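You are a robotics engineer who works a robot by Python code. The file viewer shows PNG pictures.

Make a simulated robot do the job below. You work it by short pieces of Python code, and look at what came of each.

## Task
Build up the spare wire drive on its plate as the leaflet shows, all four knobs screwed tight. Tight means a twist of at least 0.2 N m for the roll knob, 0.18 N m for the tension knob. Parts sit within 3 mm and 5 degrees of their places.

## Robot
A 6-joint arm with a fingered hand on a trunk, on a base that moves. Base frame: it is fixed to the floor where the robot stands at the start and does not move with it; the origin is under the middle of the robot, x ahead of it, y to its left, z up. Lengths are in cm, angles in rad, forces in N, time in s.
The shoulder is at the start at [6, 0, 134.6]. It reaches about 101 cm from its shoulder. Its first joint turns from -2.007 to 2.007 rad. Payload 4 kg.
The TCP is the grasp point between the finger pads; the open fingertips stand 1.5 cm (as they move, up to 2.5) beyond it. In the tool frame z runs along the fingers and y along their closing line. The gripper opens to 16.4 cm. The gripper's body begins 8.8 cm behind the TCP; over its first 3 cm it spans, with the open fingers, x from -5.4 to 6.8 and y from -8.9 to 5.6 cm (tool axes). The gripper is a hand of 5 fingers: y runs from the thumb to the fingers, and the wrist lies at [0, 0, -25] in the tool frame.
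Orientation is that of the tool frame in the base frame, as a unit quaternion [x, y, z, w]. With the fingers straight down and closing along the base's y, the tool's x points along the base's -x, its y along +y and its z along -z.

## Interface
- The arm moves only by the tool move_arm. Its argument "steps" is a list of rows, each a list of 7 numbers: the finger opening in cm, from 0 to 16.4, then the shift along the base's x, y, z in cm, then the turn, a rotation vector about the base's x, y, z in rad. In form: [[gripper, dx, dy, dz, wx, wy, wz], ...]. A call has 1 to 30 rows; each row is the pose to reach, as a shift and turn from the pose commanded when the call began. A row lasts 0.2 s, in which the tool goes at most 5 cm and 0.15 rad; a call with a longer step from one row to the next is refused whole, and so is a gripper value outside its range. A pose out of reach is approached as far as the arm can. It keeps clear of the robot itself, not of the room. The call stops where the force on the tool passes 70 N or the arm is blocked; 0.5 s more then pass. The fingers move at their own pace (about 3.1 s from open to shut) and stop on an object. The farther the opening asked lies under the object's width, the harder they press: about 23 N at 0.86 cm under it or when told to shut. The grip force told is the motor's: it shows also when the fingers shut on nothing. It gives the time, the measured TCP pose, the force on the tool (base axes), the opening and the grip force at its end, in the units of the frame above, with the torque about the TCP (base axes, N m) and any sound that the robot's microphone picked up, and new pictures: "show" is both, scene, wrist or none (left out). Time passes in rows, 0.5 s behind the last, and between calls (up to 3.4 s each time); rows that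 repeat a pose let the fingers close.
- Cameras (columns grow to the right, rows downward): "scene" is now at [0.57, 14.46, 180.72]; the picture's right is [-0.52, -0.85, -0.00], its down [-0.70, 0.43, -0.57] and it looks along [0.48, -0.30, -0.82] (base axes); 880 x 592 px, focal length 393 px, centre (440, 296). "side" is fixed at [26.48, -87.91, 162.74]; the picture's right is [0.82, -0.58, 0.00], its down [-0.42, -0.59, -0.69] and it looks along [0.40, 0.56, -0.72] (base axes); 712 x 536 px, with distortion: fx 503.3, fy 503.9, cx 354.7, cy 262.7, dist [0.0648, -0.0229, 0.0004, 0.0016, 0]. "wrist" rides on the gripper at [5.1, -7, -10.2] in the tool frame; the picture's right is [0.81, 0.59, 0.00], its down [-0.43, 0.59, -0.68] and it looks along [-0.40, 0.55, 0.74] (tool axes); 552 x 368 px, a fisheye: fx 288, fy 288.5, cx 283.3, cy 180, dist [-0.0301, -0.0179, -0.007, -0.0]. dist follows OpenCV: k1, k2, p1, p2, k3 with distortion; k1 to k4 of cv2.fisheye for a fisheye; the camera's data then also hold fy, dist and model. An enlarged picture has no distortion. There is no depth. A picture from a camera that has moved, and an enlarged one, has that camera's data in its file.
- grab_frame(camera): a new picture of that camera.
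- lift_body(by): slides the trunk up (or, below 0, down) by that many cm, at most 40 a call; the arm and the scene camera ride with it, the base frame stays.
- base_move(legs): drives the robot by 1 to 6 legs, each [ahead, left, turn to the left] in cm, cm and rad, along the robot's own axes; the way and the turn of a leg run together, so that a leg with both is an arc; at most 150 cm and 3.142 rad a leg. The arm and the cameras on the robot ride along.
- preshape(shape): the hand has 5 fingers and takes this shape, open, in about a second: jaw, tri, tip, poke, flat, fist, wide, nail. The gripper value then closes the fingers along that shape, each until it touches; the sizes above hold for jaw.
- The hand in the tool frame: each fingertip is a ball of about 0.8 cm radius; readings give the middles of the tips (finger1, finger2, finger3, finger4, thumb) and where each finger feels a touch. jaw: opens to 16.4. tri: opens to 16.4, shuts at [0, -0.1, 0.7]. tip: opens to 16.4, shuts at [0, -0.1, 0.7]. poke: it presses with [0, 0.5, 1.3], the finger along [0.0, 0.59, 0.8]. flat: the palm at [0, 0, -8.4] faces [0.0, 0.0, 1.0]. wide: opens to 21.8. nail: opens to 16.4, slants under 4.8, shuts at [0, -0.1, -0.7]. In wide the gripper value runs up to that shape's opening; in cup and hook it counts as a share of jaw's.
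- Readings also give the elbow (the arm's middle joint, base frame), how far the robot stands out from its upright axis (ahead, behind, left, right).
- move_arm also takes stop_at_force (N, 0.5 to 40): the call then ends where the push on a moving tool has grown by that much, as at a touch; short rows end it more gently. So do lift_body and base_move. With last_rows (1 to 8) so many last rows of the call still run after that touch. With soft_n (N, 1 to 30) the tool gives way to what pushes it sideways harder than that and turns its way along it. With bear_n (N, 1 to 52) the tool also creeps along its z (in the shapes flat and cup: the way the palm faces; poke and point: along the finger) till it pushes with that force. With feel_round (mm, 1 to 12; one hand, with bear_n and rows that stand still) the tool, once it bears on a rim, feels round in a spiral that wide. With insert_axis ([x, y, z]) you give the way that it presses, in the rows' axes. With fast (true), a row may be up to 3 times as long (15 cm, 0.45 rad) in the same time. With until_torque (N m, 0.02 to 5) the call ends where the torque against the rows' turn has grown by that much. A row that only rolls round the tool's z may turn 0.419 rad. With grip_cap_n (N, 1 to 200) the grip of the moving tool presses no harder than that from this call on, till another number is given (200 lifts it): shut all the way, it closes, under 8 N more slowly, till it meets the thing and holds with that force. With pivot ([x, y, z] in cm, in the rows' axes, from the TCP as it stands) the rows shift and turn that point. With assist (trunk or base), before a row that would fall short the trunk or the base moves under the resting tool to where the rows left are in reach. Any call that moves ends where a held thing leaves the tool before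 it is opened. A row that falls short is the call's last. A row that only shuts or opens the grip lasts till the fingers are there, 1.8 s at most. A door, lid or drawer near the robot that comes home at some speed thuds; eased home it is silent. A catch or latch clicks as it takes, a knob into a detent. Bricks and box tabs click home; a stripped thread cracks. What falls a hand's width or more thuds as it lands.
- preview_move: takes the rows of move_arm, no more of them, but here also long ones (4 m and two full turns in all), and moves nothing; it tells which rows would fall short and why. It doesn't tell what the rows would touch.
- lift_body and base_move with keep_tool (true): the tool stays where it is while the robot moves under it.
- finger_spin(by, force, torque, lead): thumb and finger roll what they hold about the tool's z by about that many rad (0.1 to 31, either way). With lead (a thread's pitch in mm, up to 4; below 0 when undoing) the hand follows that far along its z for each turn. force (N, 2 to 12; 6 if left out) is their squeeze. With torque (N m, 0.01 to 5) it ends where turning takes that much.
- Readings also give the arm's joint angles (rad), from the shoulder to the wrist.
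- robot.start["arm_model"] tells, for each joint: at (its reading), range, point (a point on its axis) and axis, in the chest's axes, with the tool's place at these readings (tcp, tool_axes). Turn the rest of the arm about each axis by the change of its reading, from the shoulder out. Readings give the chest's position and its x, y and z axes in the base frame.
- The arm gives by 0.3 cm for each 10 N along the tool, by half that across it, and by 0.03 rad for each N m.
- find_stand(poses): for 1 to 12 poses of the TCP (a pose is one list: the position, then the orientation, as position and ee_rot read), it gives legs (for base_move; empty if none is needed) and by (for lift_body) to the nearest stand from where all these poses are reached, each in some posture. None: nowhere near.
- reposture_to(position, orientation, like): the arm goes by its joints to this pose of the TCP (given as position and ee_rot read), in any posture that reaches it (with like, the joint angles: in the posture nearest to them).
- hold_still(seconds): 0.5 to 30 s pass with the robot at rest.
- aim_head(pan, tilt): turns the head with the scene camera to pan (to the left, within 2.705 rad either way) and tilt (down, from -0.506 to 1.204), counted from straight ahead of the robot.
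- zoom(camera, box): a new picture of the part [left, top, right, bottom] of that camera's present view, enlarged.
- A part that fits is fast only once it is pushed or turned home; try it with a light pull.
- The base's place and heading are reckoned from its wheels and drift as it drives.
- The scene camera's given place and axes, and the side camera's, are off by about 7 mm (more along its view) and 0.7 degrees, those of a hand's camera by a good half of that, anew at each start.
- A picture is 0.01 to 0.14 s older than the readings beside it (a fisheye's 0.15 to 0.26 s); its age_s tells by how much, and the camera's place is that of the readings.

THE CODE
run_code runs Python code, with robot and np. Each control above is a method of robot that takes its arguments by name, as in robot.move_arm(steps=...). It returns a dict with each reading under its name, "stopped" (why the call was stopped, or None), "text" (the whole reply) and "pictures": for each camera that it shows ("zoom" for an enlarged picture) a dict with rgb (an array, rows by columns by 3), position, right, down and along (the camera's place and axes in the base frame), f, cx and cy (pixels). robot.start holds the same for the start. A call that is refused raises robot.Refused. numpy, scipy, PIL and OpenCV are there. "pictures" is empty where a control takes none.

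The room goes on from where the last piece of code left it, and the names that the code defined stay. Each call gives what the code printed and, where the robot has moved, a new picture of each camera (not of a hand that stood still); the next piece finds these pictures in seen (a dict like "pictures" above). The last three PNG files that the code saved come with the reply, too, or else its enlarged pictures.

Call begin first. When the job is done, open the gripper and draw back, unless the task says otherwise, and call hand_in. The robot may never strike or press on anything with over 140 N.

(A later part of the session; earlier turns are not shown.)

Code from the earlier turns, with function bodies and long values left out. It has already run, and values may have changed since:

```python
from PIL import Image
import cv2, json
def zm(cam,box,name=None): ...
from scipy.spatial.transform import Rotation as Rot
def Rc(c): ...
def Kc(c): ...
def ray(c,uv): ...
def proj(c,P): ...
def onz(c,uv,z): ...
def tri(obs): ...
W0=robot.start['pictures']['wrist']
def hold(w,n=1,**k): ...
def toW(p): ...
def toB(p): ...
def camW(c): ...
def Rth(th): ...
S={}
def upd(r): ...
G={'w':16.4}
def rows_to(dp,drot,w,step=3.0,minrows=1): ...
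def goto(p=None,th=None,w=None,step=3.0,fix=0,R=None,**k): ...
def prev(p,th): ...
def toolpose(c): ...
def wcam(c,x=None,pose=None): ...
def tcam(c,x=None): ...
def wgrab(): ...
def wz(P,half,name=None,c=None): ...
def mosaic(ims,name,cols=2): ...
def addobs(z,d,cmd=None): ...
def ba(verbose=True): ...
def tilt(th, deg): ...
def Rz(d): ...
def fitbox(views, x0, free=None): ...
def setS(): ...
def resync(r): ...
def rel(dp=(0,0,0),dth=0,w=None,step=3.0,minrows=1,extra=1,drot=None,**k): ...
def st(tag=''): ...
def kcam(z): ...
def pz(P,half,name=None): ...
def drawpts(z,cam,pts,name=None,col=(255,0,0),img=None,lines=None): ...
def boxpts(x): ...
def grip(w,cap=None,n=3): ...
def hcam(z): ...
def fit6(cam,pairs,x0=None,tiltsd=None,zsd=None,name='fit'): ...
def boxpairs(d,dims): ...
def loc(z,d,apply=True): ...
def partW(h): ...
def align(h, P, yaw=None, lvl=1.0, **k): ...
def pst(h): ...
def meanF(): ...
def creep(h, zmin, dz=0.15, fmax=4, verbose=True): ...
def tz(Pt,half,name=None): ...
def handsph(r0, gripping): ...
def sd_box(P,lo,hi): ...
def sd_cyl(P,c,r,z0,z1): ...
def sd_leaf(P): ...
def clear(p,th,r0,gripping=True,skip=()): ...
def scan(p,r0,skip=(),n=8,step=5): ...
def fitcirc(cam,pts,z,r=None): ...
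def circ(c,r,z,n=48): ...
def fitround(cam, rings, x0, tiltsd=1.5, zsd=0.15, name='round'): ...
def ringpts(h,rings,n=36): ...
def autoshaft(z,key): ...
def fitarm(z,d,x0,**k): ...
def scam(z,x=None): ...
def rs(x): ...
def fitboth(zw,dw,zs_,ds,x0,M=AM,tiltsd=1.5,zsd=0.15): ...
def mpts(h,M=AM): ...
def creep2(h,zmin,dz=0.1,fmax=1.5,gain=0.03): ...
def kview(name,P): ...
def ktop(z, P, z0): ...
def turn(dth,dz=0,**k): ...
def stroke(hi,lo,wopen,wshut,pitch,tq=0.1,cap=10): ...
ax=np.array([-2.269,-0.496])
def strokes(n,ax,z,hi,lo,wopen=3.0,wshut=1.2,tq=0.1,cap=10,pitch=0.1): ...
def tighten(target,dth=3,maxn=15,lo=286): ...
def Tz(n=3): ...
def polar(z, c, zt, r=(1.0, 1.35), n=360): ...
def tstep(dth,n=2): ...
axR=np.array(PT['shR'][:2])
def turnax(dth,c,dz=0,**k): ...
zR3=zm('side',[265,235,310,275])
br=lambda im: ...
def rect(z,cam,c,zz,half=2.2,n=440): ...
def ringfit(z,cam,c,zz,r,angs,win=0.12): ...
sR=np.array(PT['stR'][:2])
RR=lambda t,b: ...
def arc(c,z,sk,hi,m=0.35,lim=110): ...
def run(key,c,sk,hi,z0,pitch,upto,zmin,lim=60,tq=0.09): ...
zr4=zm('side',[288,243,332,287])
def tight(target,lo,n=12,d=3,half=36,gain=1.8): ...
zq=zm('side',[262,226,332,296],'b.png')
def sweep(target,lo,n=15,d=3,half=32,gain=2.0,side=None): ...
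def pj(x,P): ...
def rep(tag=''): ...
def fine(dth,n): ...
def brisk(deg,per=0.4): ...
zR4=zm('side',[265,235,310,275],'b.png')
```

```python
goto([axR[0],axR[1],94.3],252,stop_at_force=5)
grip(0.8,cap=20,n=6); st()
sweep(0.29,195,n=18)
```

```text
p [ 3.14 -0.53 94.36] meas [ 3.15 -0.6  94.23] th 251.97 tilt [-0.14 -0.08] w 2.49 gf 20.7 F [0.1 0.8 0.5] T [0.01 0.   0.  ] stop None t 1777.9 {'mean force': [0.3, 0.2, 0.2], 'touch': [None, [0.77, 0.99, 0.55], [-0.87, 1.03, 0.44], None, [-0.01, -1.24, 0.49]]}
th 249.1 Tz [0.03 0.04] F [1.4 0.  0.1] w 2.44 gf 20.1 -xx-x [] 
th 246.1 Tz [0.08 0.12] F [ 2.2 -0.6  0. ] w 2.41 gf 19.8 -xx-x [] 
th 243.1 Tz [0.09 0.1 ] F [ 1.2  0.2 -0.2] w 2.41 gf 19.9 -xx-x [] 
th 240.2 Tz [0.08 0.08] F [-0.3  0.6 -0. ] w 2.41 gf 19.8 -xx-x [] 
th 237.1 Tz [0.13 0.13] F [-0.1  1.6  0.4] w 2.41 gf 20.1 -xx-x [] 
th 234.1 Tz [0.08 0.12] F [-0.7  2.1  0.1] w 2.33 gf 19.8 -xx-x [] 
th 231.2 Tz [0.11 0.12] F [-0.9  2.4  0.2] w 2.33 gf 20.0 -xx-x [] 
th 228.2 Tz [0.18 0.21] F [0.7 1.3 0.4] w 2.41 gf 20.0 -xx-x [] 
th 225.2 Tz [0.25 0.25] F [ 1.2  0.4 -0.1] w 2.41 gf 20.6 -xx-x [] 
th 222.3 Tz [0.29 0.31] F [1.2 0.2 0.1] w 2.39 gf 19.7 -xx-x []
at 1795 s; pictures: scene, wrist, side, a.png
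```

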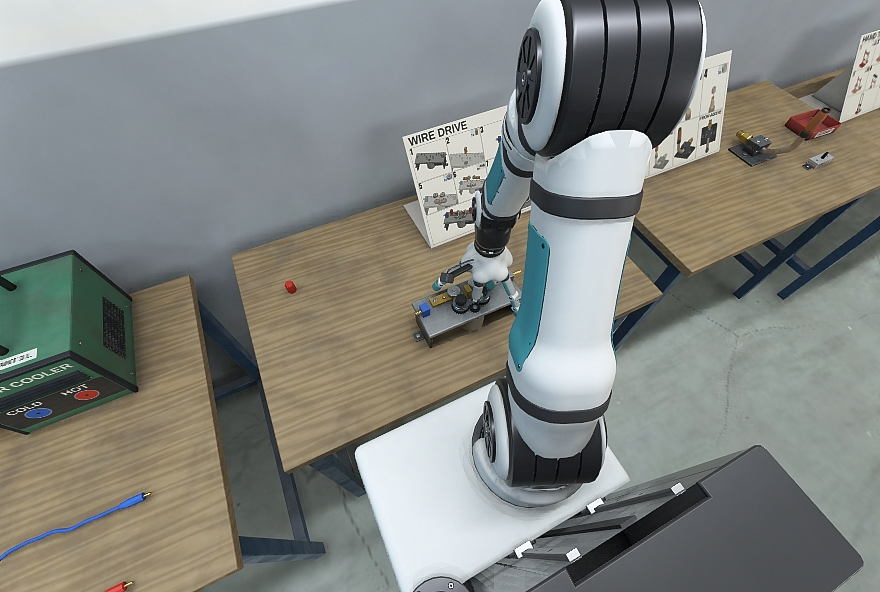

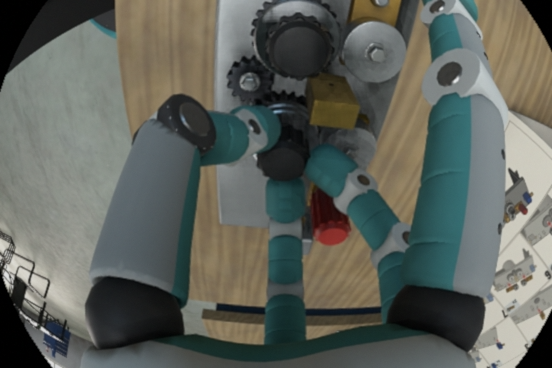

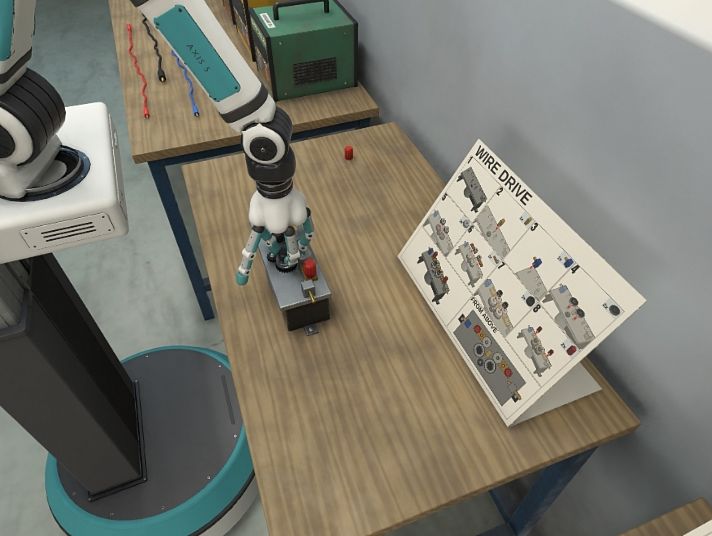

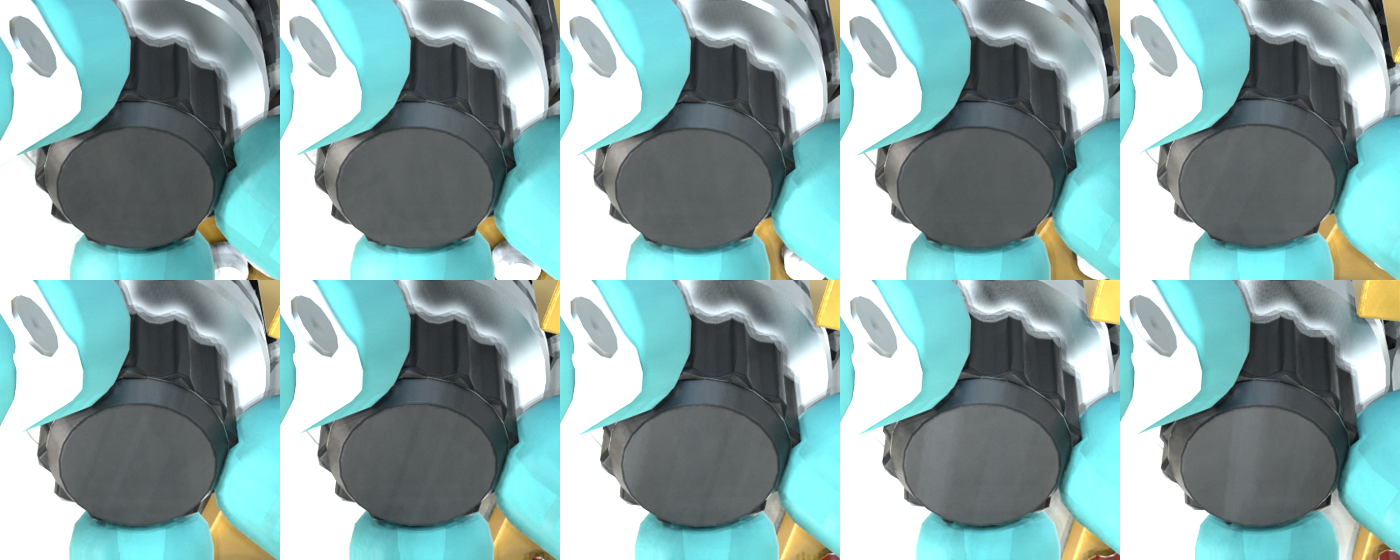

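```python
rel(dth=6,extra=1); grip(3.0,n=4); goto([axR[0],axR[1],94.32],240,stop_at_force=5); rel()
zR5=zm('side',[265,235,310,275])
Image.fromarray(cv2.resize(np.hstack([br(zR3['rgb'][150:390,210:430]),br(zR5['rgb'][150:390,210:430])]),None,fx=2,fy=2,interpolation=cv2.INTER_CUBIC)).save('b.png')
goto([None,None,103]); goto([sR[0],sR[1],103],300,w=2.7); goto(None,404); goto([sR[0],sR[1],97],404); goto([sR[0],sR[1]+0.02,94.35],404,stop_at_force=4); rel()
grip(0.7,cap=22,n=6); st()
sweep(0.35,375,n=10,half=36,gain=1.8)
```

```text
p [ 7.87  2.94 94.38] meas [ 7.99  2.92 94.31] th 403.97 tilt [ 0.01 -0.02] w 1.89 gf 22.1 F [-0.8  0.2 -0.8] T [0.05 0.02 0.02] stop None t 1811.7 {'mean force': [-0.6, 0.1, 0.0], 'touch': [None, [0.68, 0.95, 0.54], [-0.69, 0.94, 0.59], None, [-0.03, -1.07, 0.58]]}
th 401.0 Tz [0.09 0.06] F [-0.9  1.3 -0.2] w 1.89 gf 21.9 -xx-x [] 
th 398.0 Tz [0.09 0.06] F [ 0.2  1.4 -0.2] w 1.86 gf 22.2 -xx-x [] 
th 395.0 Tz [0.17 0.18] F [ 1.   1.8 -0.1] w 1.83 gf 22.4 -xx-x [] 
th 392.0 Tz [0.22 0.21] F [2.9 1.2 0.1] w 1.82 gf 21.9 -xx-x [] 
th 389.0 Tz [0.16 0.18] F [ 3.6 -1.8 -0. ] w 1.82 gf 21.6 -xx-x [] 
th 386.0 Tz [0.19 0.16] F [ 4.7 -2.3 -0.3] w 1.83 gf 22.1 -xx-x [] 
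th 383.0 Tz [0.08 0.11] F [ 0.3 -0.8 -0.1] w 1.9 gf 21.9 -xx-x [] 
th 380.0 Tz [0.08 0.1 ] F [-2.7  0.4  0.4] w 1.94 gf 22.3 -xx-x [] 
th 377.0 Tz [-0.03 -0.04] F [-1.8  3.4  0. ] w 1.91 gf 22.0 -xx-x [] 
arc end
at 1829 s; pictures: scene, wrist, side, b.png, a.png
```

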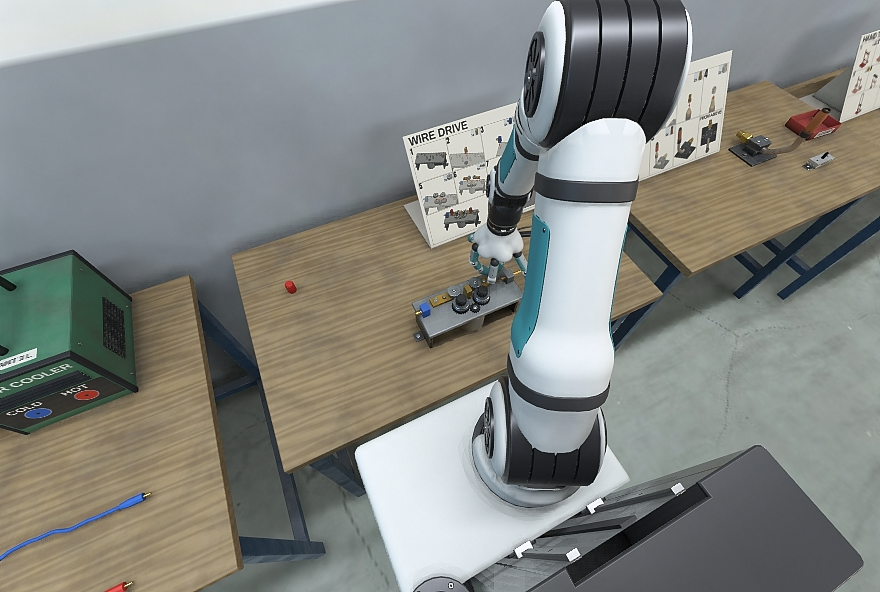

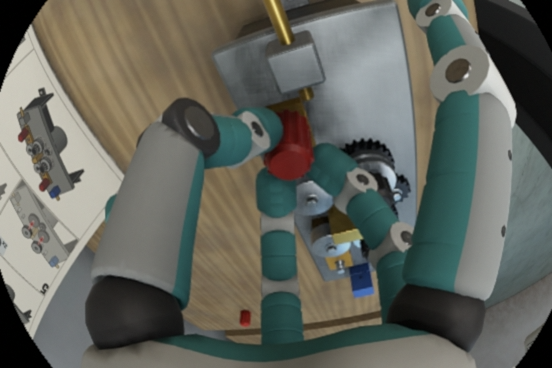

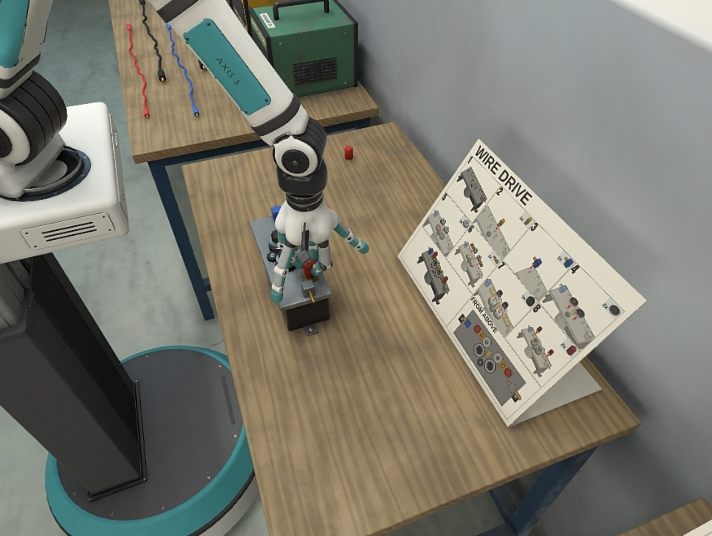

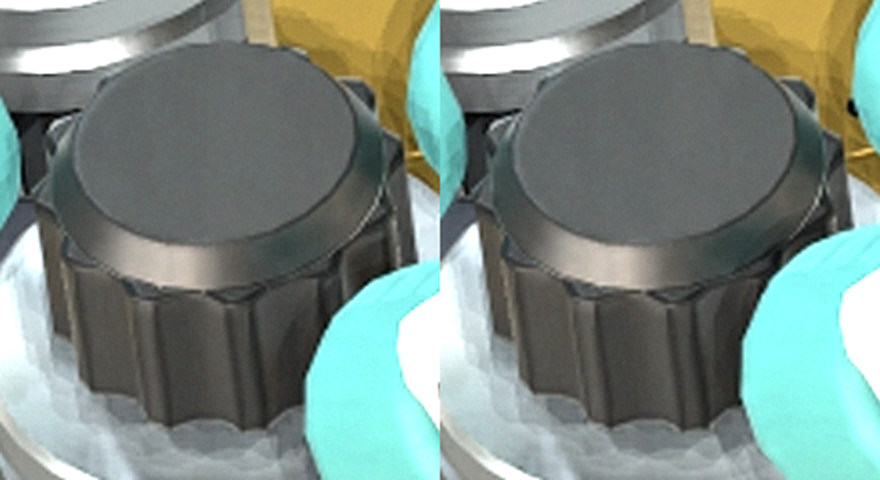

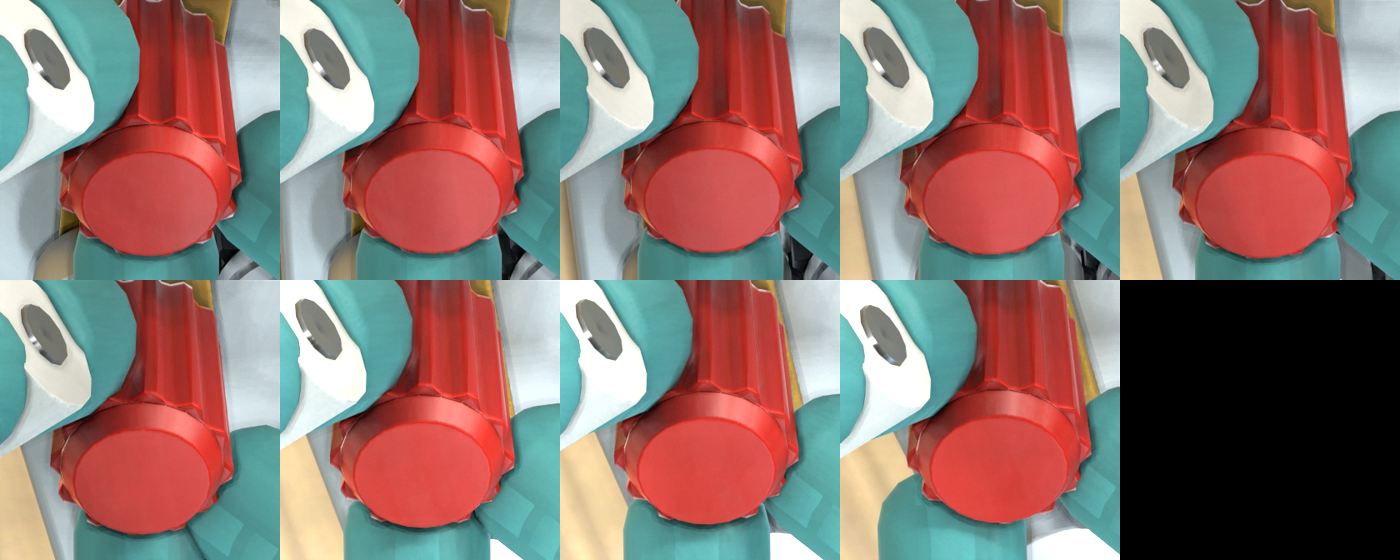

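```python
grip(2.7,n=4); resync(S['r']); goto([sR[0],sR[1],94.4],385,stop_at_force=5); rel()
zr5=zm('side',[288,243,332,287])
def sweep2(target,lo,n=12,d=2.5,half=36,gain=1.8,sgn=1):
    ims=[]; sh=np.zeros(3); tmax=0
    for i in range(n):
        if S['th']-d<lo: print('arc end'); break
        r=rel(sh,dth=-d,minrows=1,extra=3); v=[S['T'][2]]; hd=r.get('heard',''); F=meanF()
        for j in range(2):
            q=robot.hold_still(seconds=0.5); v.append(q['wrist_torque'][2]); hd=hd or q.get('heard','')
        t=float(np.mean(v)); a=np.radians(S['th']+100); Ft=min(t/0.25,1.3)*3*np.array([np.cos(a),np.sin(a)])
        sh=np.r_[np.clip((F[:2]-Ft)*0.025,-0.08,0.08),0]
        print('th %.1f T %.2f'%(S['th'],t),'F',F.round(1),'w',S['w'],'gf',r['gripper_force'],hd,r['stopped'] or '')
        ims.append(cv2.resize((np.clip(tz([0,0,1.0],half)['rgb']*gain,0,255)).astype(np.uint8),(280,280)))
        tmax=max(tmax,t)
        if hd or r['stopped'] or t>target or t<tmax-0.07: break
    while len(ims)%5: ims.append(ims[0]*0)
    Image.fromarray(np.vstack([np.hstack(ims[i:i+5]) for i in range(0,len(ims),5)])).save('a.png')
    return t
for th in (394,399,405):
    goto([sR[0],sR[1],94.35],th,stop_at_force=5); grip(0.7,cap=12,n=5); print(th,S['w'],S['r']['touch']); grip(2.7,n=3)
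cam=scam(zq); A=rect(zq,cam,sR,94.25,1.6,400); B=rect(zr5,scam(zr5),sR,94.25,1.6,400)
Image.fromarray(np.hstack([A,B])).save('b.png')
```

```text
394 1.74 [None, [0.51, 0.96, 0.55], [-0.7, 0.98, 0.64], None, [-0.11, -1.16, 0.72]]
399 1.83 [None, [0.59, 0.81, 0.57], [-0.76, 0.93, 0.59], None, [0.04, -1.23, 0.66]]
405 1.77 [None, [0.66, 0.85, 0.69], [-0.64, 0.83, 0.53], None, [-0.06, -1.24, 0.66]]
at 1847 s; pictures: scene, wrist, side, b.png
```

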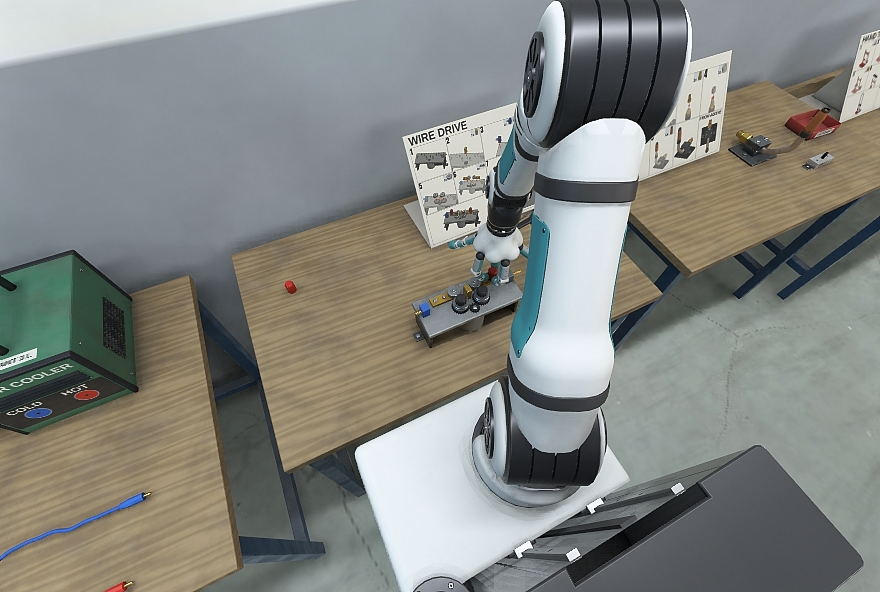

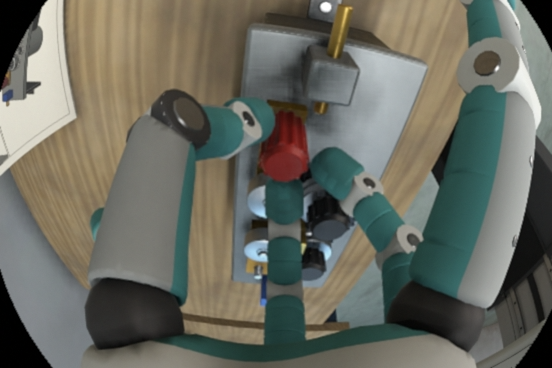

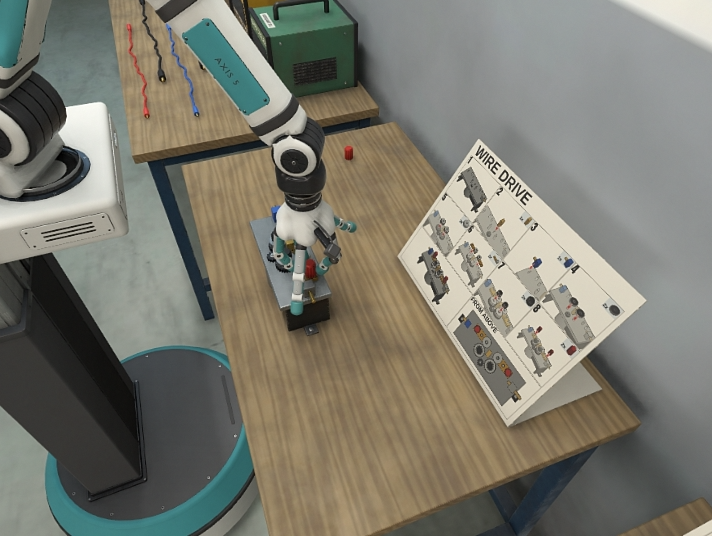

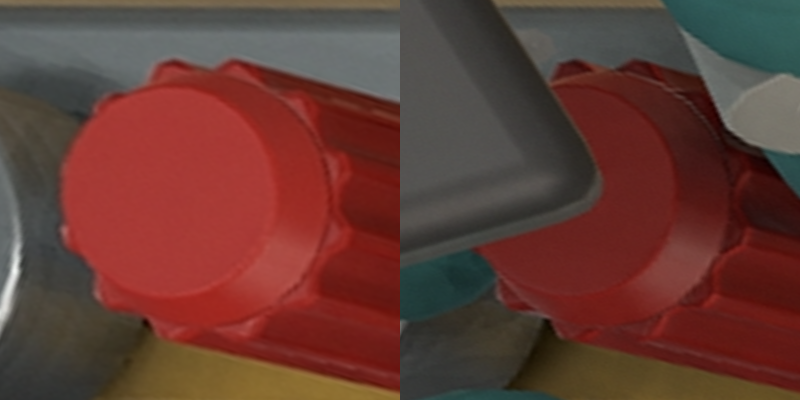

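```python
grip(0.7,cap=23,n=6); st()
sweep2(0.33,375)
```

```text
p [ 7.82  2.89 94.38] meas [ 7.82  2.86 94.32] th 404.98 tilt [-0.01 -0.04] w 1.72 gf 23.2 F [0.7 1.2 0.9] T [-0.   -0.03  0.04] stop None t 1849.3 {'mean force': [0.4, 0.8, 0.2], 'touch': [None, [0.57, 0.87, 0.58], [-0.55, 0.85, 0.63], None, [-0.1, -1.24, 0.56]]}
th 402.6 T 0.11 F [-1.5  1.9 -0.1] w 1.72 gf 23.1  
th 400.1 T 0.16 F [-2.   2.3  0. ] w 1.73 gf 23.1  
th 397.6 T 0.19 F [-1.2  2.3  0.1] w 1.82 gf 23.1  
th 395.1 T 0.22 F [-1.4  2.8  0.2] w 1.83 gf 24.0  
th 392.6 T 0.29 F [-0.9  1.9 -0.1] w 1.79 gf 23.1  
th 390.1 T 0.16 F [ 1.1 -1.2  0.2] w 1.86 gf 23.0
at 1866 s; pictures: scene, wrist, side, a.png
```

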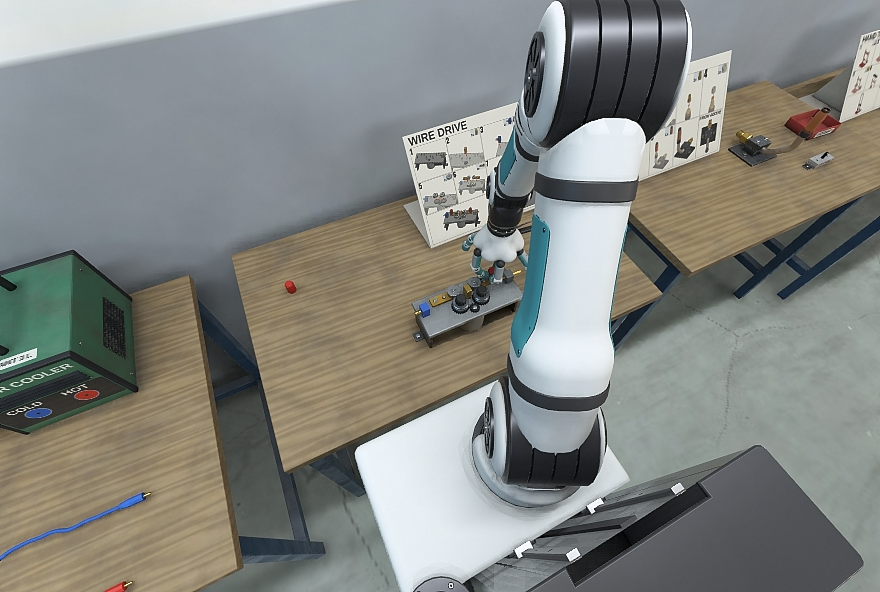

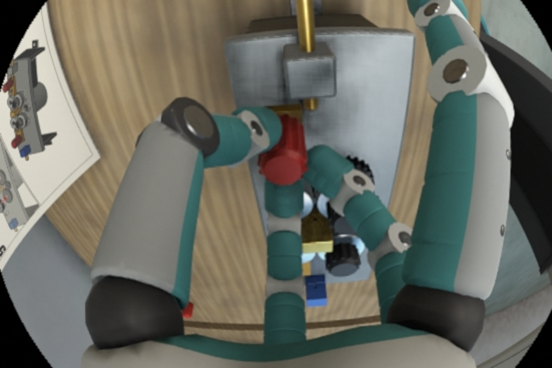

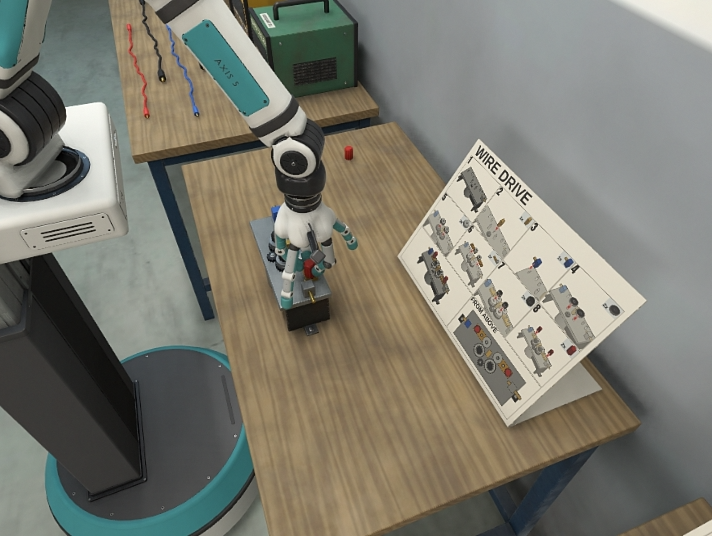

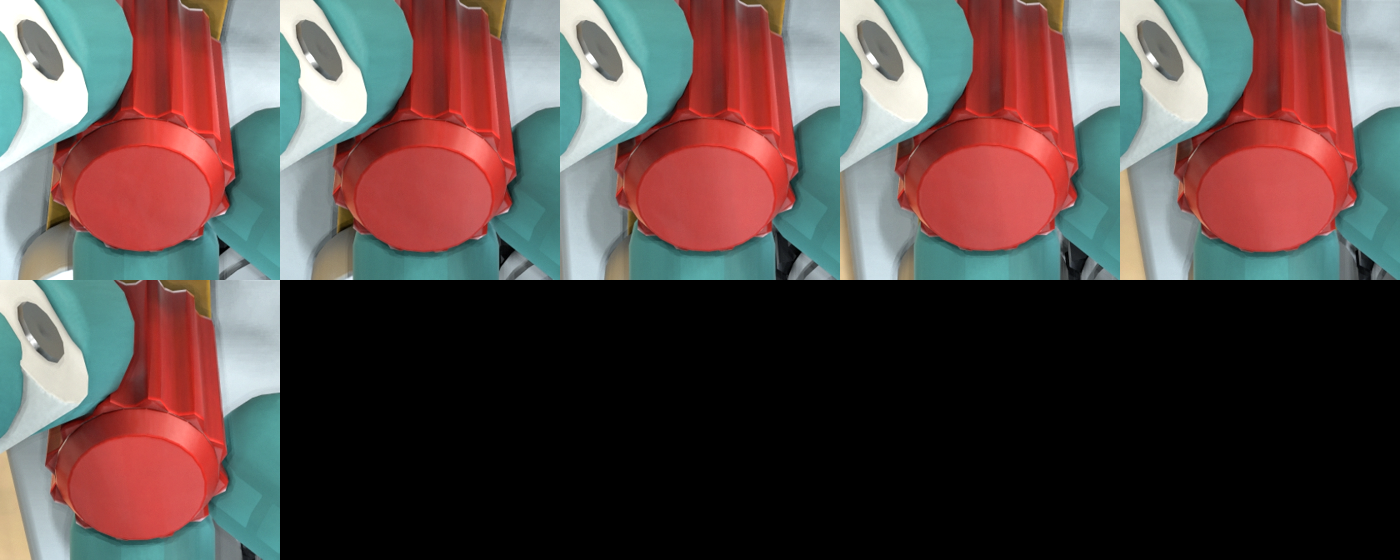

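```python
grip(2.7,n=4); resync(S['r']); goto([sR[0],sR[1],94.4],385,stop_at_force=5); rel()
zr6=zm('side',[288,243,332,287])
def rr(z_,c=sR,zz=94.25): return np.clip(rect(z_,scam(z_),c,zz,1.6,400).astype(float)*1.6,0,255).astype(np.uint8)
Image.fromarray(np.hstack([rr(zr4),rr(zr5),rr(zr6)])).save('b.png')
```

```text
at 1869 s; pictures: scene, wrist, side, b.png
```

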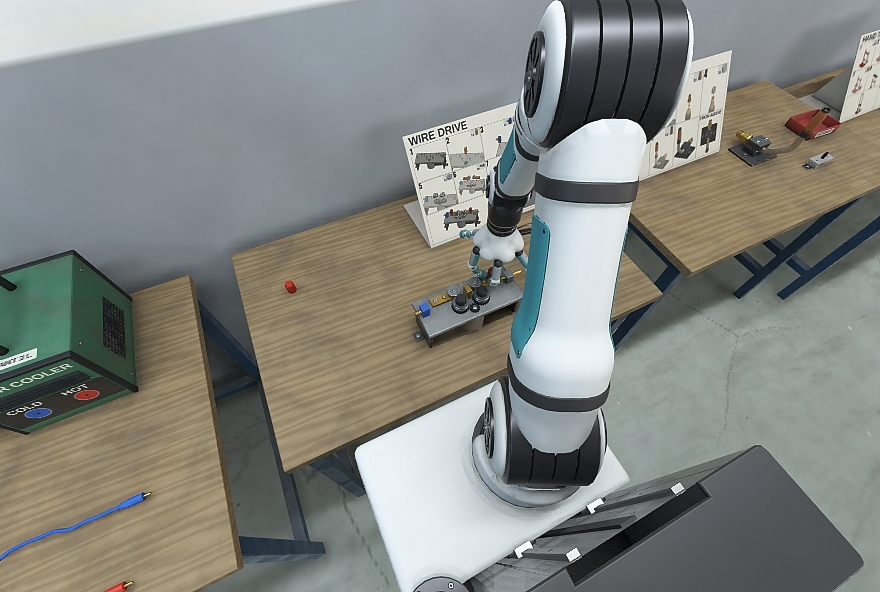

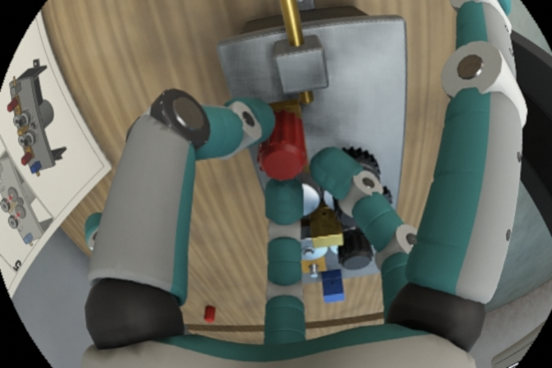

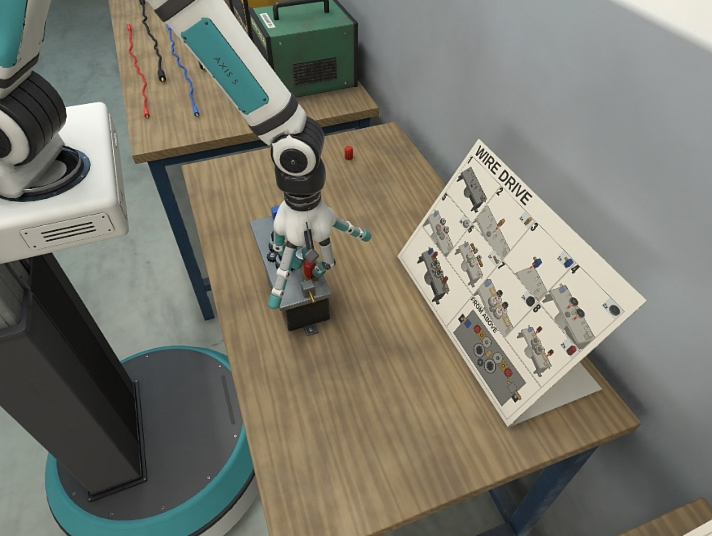

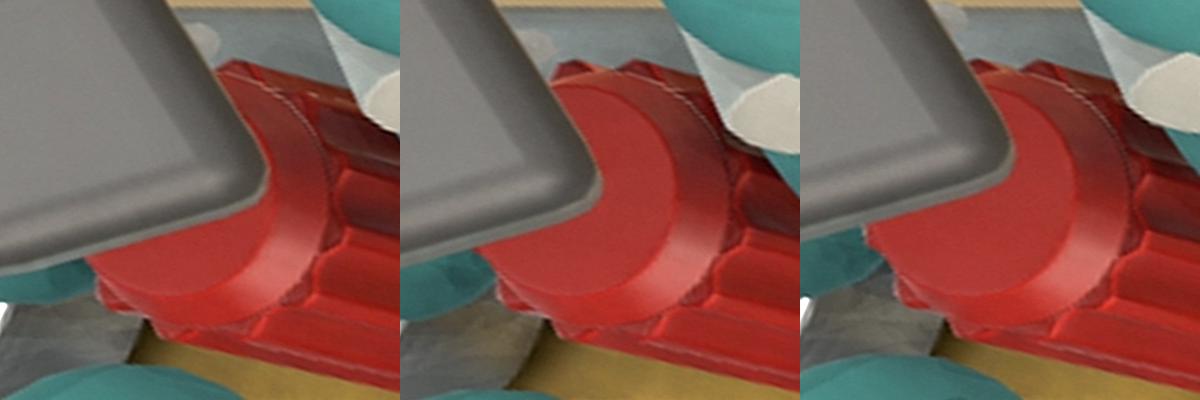

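```python
goto([sR[0],sR[1],94.38],378,stop_at_force=5); grip(0.7,cap=23,n=6); st()
ims=[]
for i in range(9):
    t,bad=tstep(-2.5,n=2)
    ims.append(cv2.resize((np.clip(tz([0,0,1.0],36)['rgb']*1.8,0,255)).astype(np.uint8),(280,280)))
    if bad or t<-0.185: break
while len(ims)%5: ims.append(ims[0]*0)
Image.fromarray(np.vstack([np.hstack(ims[i:i+5]) for i in range(0,len(ims),5)])).save('a.png')
```

```text
p [ 7.89  2.88 94.39] meas [ 7.96  2.88 94.4 ] th 377.87 tilt [-0.01  0.04] w 1.78 gf 16.7 F [0.2 1.2 0.2] T [-0.    0.01 -0.01] stop None t 1872.0 {'mean force': [0.6, 0.9, 0.3], 'touch': [None, [0.63, 0.76, 0.67], [-0.67, 0.95, 0.68], None, [0.03, -1.27, 0.55]]}
th 380.3 Tz [-0.05 -0.04 -0.05] F [2.3 0.  0.2] w 1.79 gf 23.1 -xx-x [] 
th 382.7 Tz [-0.09 -0.07 -0.06] F [0.4 0.2 0.1] w 1.76 gf 23.1 -xx-x [] 
th 385.2 Tz [-0.15 -0.17 -0.2 ] F [-0.4 -0.1  0. ] w 1.76 gf 22.8 -xx-x [] 
th 387.6 Tz [-0.24 -0.2  -0.22] F [ 0.7 -0.3 -0.1] w 1.75 gf 23.5 -xx-x []
at 1882 s; pictures: scene, wrist, side, a.png
```

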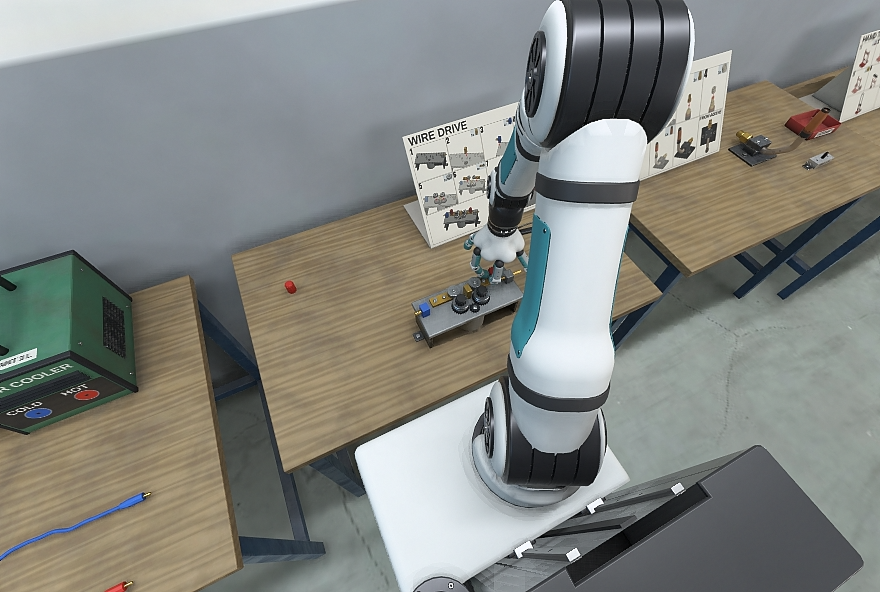

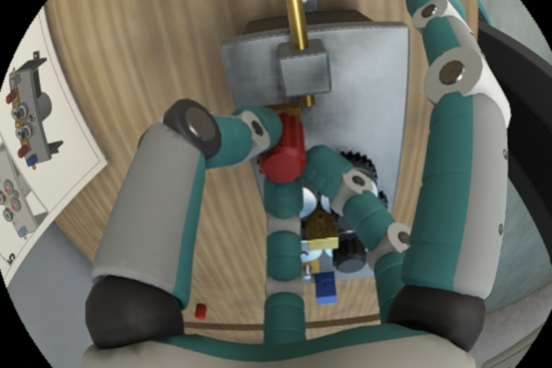

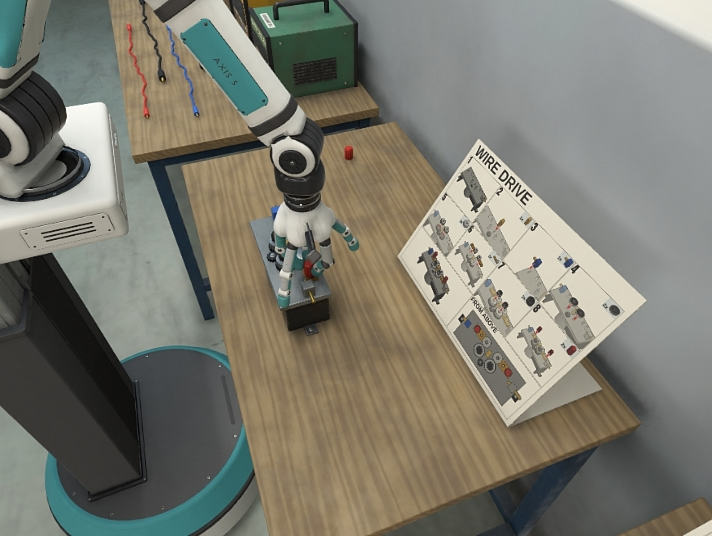

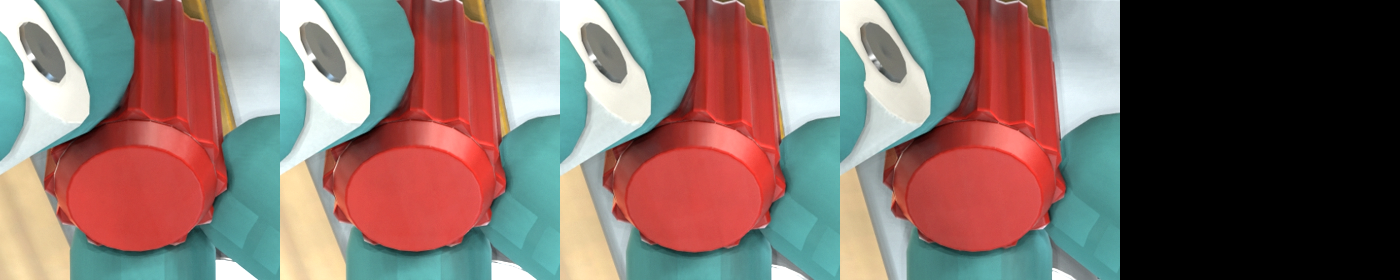

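```python
rel(dth=-9,minrows=2,extra=2); rep(); grip(2.7,n=4); resync(S['r']); goto([sR[0],sR[1],94.4],385,stop_at_force=5); rel()
zr7=zm('side',[288,243,332,287])
Image.fromarray(np.hstack([rr(zr6),rr(zr7)])).save('b.png')
goto([None,None,103]); goto([0,5,104],300,w=3.6)
zs=zm('side',[334,138,364,168],'a.png')
print(prev([-37,26.6,102],300)[:100]); print(prev([-37,26.6,85],300)[:100])
```

```text
th 378.6 F [ 0.   3.6 -0.1] T [ 0.02 -0.03 -0.1 ] w 1.71 gf 23.6  
every row is in reach
fingertips at the last pose, as now bent (base frame): [[84.7, 16.5, 103.1], [
every row is in reach
fingertips at the last pose, as now bent (base frame): [[84.7, 16.5, 86.1], [9
at 1891 s; pictures: scene, wrist, side, b.png, a.png
```

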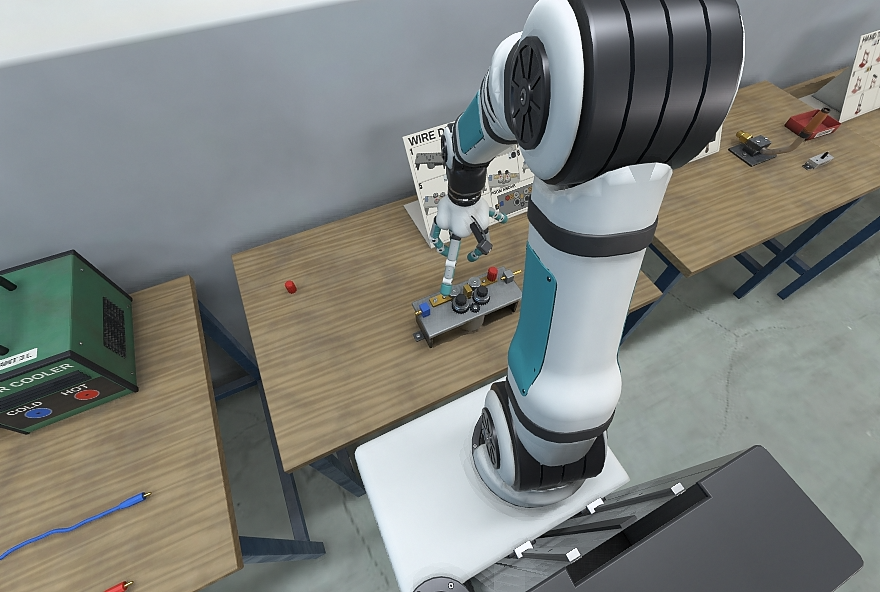

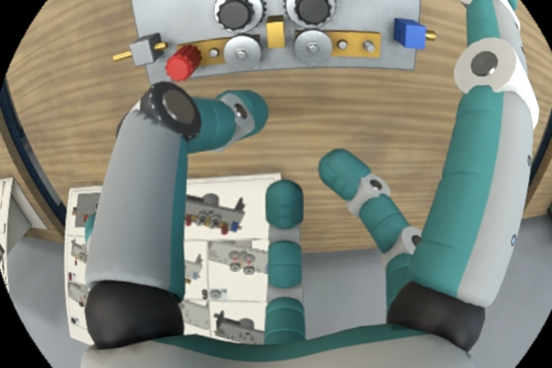

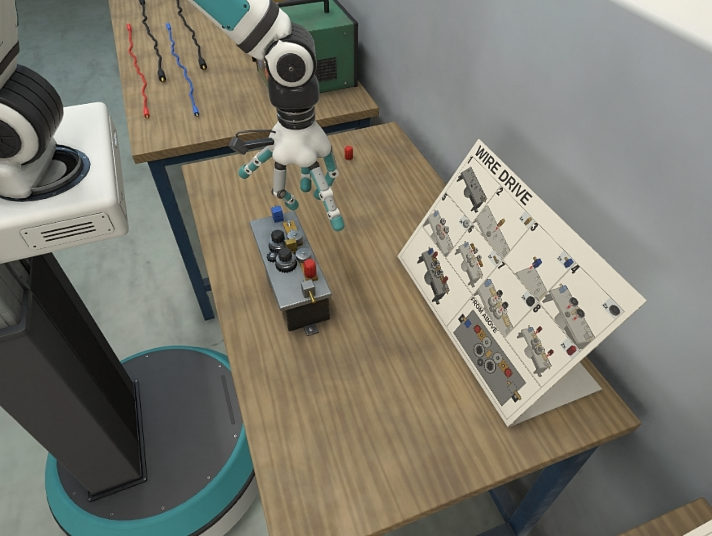

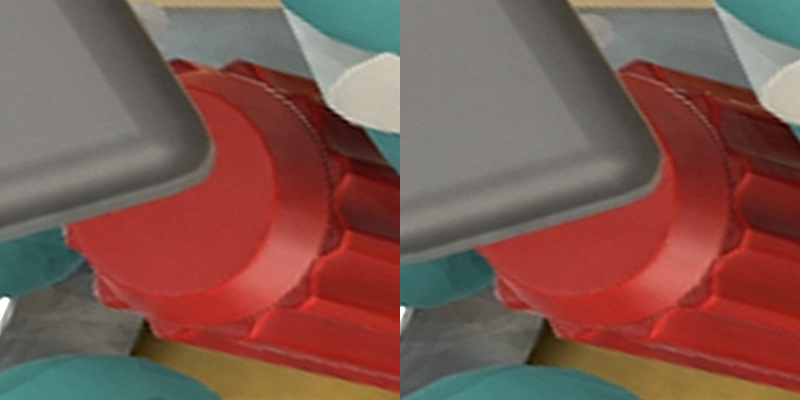

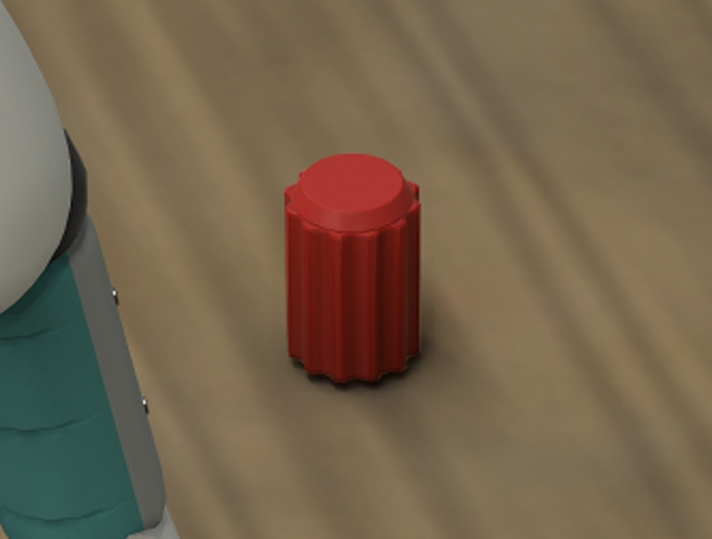

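```python
Rt=Rot.from_rotvec([0,-np.radians(20),0]).as_matrix()@Rth(216); print(Rt[:,2])
for v in(-7,-5,3,5):
    c=wcam(W0,pose=(np.array([-21,v,89.0]),Rt)); print(v,c['position'].round(1),proj(c,np.array([[ax[0],ax[1],92.6],[axR[0],axR[1],92.6],[sR[0],sR[1],91.2]])).round(0).tolist())
Hs=handsph(2.6,False); A=Rot.from_rotvec([0,-np.radians(20),0]).as_matrix()@Rz(216-270); P=np.array([-21,-5,89.0])+Hs[:,:3]@A.T
print((P[:,2]-Hs[:,3]).min(), (P[:,0]+Hs[:,3])[P[:,2]<95].max(), P[:,1].min())
```

```text
[ 0.342  0.    -0.94 ]
-7 [-32.3  -7.   95.7] [[347.0, 287.0], [337.0, 292.0], [355.0, 284.0]]
-5 [-32.3  -5.   95.7] [[328.0, 288.0], [321.0, 293.0], [341.0, 285.0]]
3 [-32.3   3.   95.7] [[251.0, 289.0], [256.0, 293.0], [284.0, 287.0]]
5 [-32.3   5.   95.7] [[232.0, 288.0], [239.0, 293.0], [269.0, 287.0]]
85.77463134203146 -15.815257329746707 -16.22246689228281
at 1891 s; pictures: none, as the robot has not moved
```

```python
goto([-21,-5,104],216); r=goto([-21,-5,98],216,R=Rt); print(r['stopped']); 
r=rel([0,0,-9],stop_at_force=4); rel(); st()
za=pz([ax[0],ax[1],92.6],31)
Image.fromarray(cv2.resize(np.clip(za['rgb'][::-1,::-1]*1.5,0,255).astype(np.uint8),None,fx=2,fy=2,interpolation=cv2.INTER_CUBIC)).save('a.png')
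```

```text
None
 p [-20.95  -4.99  89.02] meas [-20.92  -5.06  89.01] th 217.82 tilt [19.69  0.  ] w 3.48 gf 0.1 F [-0.4  0.2  0. ] T [ 0.   -0.01  0.  ] stop None t 1899.8 {'mean force': [-0.1, 0.3, -0.3]}
at 1900 s; pictures: scene, wrist, side, a.png
```

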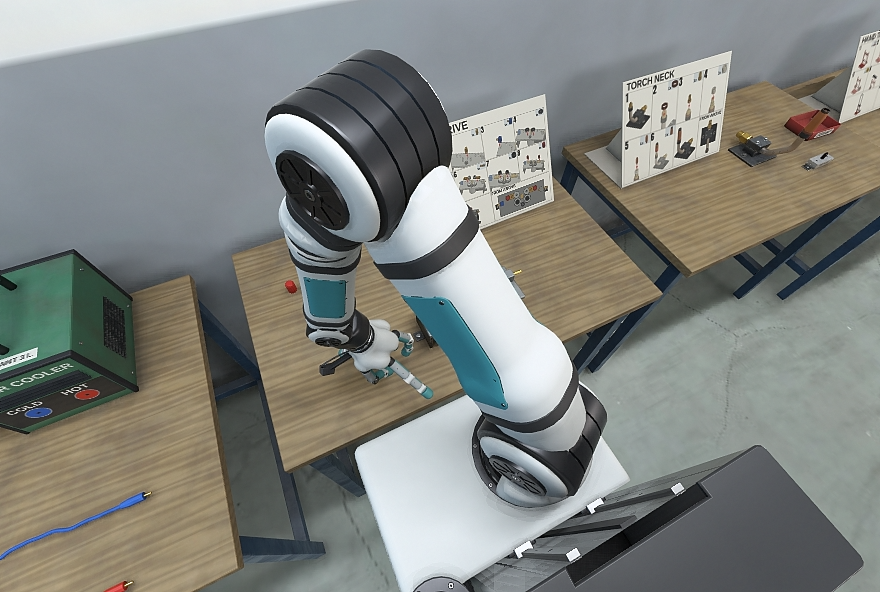

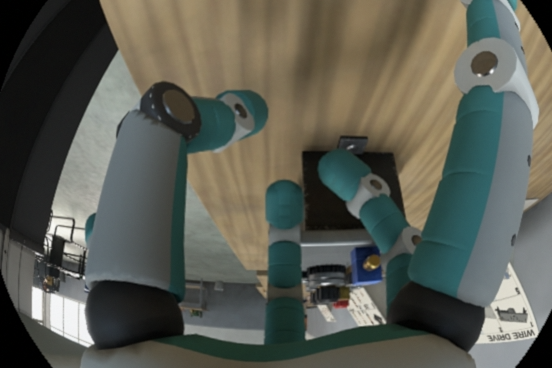

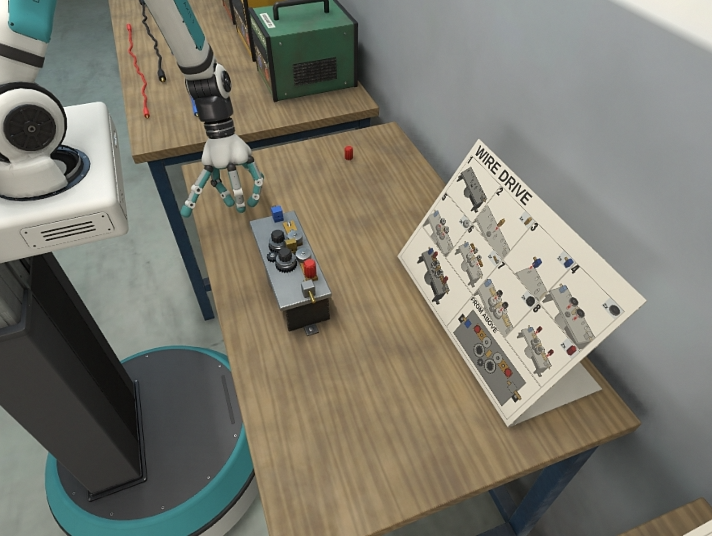

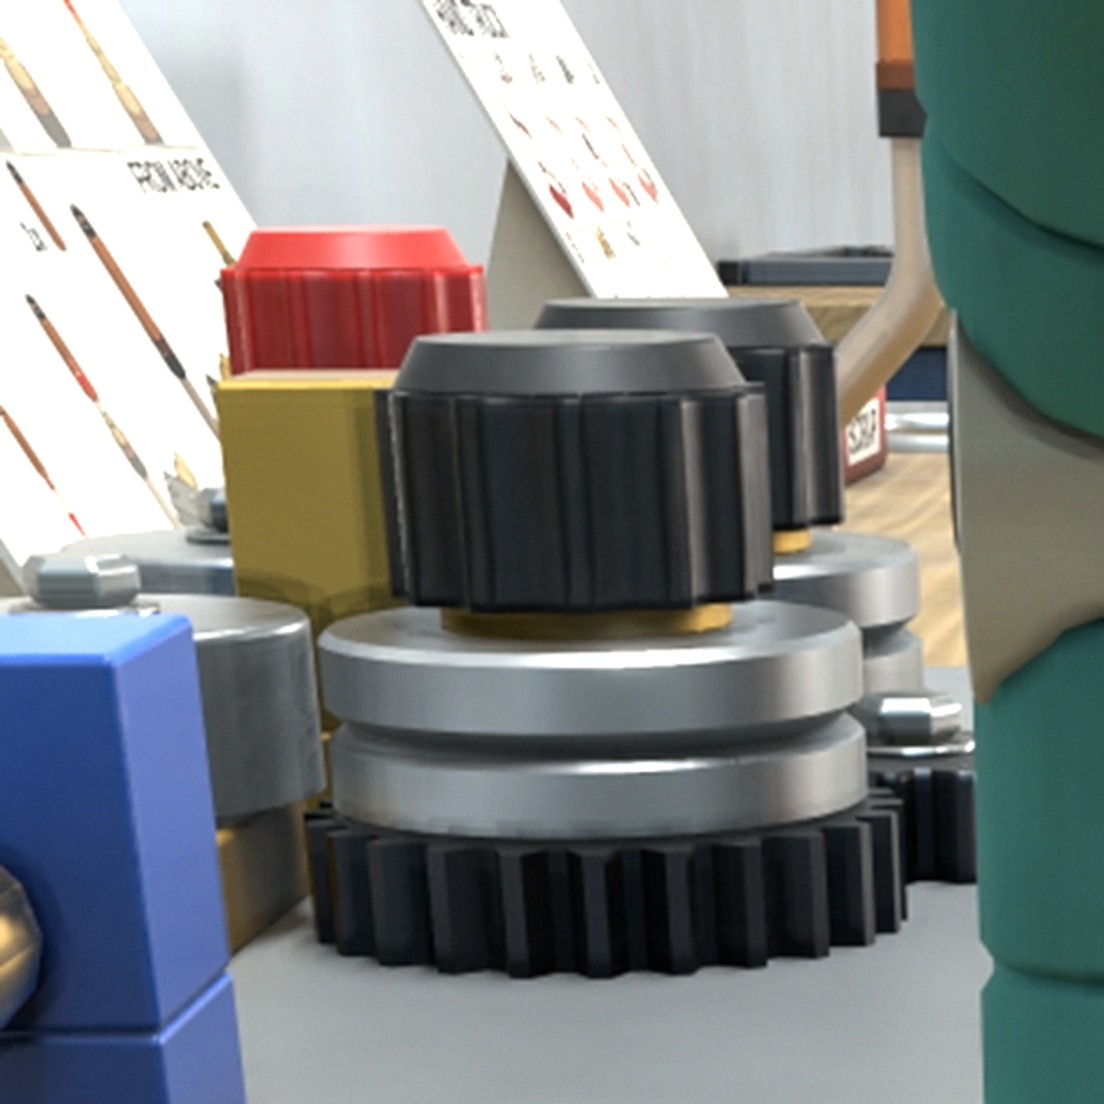

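```python
rel([0,0,12]); goto([-21,-3,102],216); goto([-37,26.6,102],270); goto([-37,26.6,91],270,stop_at_force=6); rel(); st()
za=pz([-37,26.6,83.6],50,'a.png')
```

```text
p [-37.03  26.58  91.01] meas [-37.09  26.55  91.03] th 269.96 tilt [ 0.09 -0.02] w 3.48 gf 0.1 F [-0.7 -0.1 -0.4] T [-0.02 -0.03  0.01] stop None t 1911.9 {'mean force': [0.1, -0.5, 0.0]}
at 1912 s; pictures: scene, wrist, side, a.png
```

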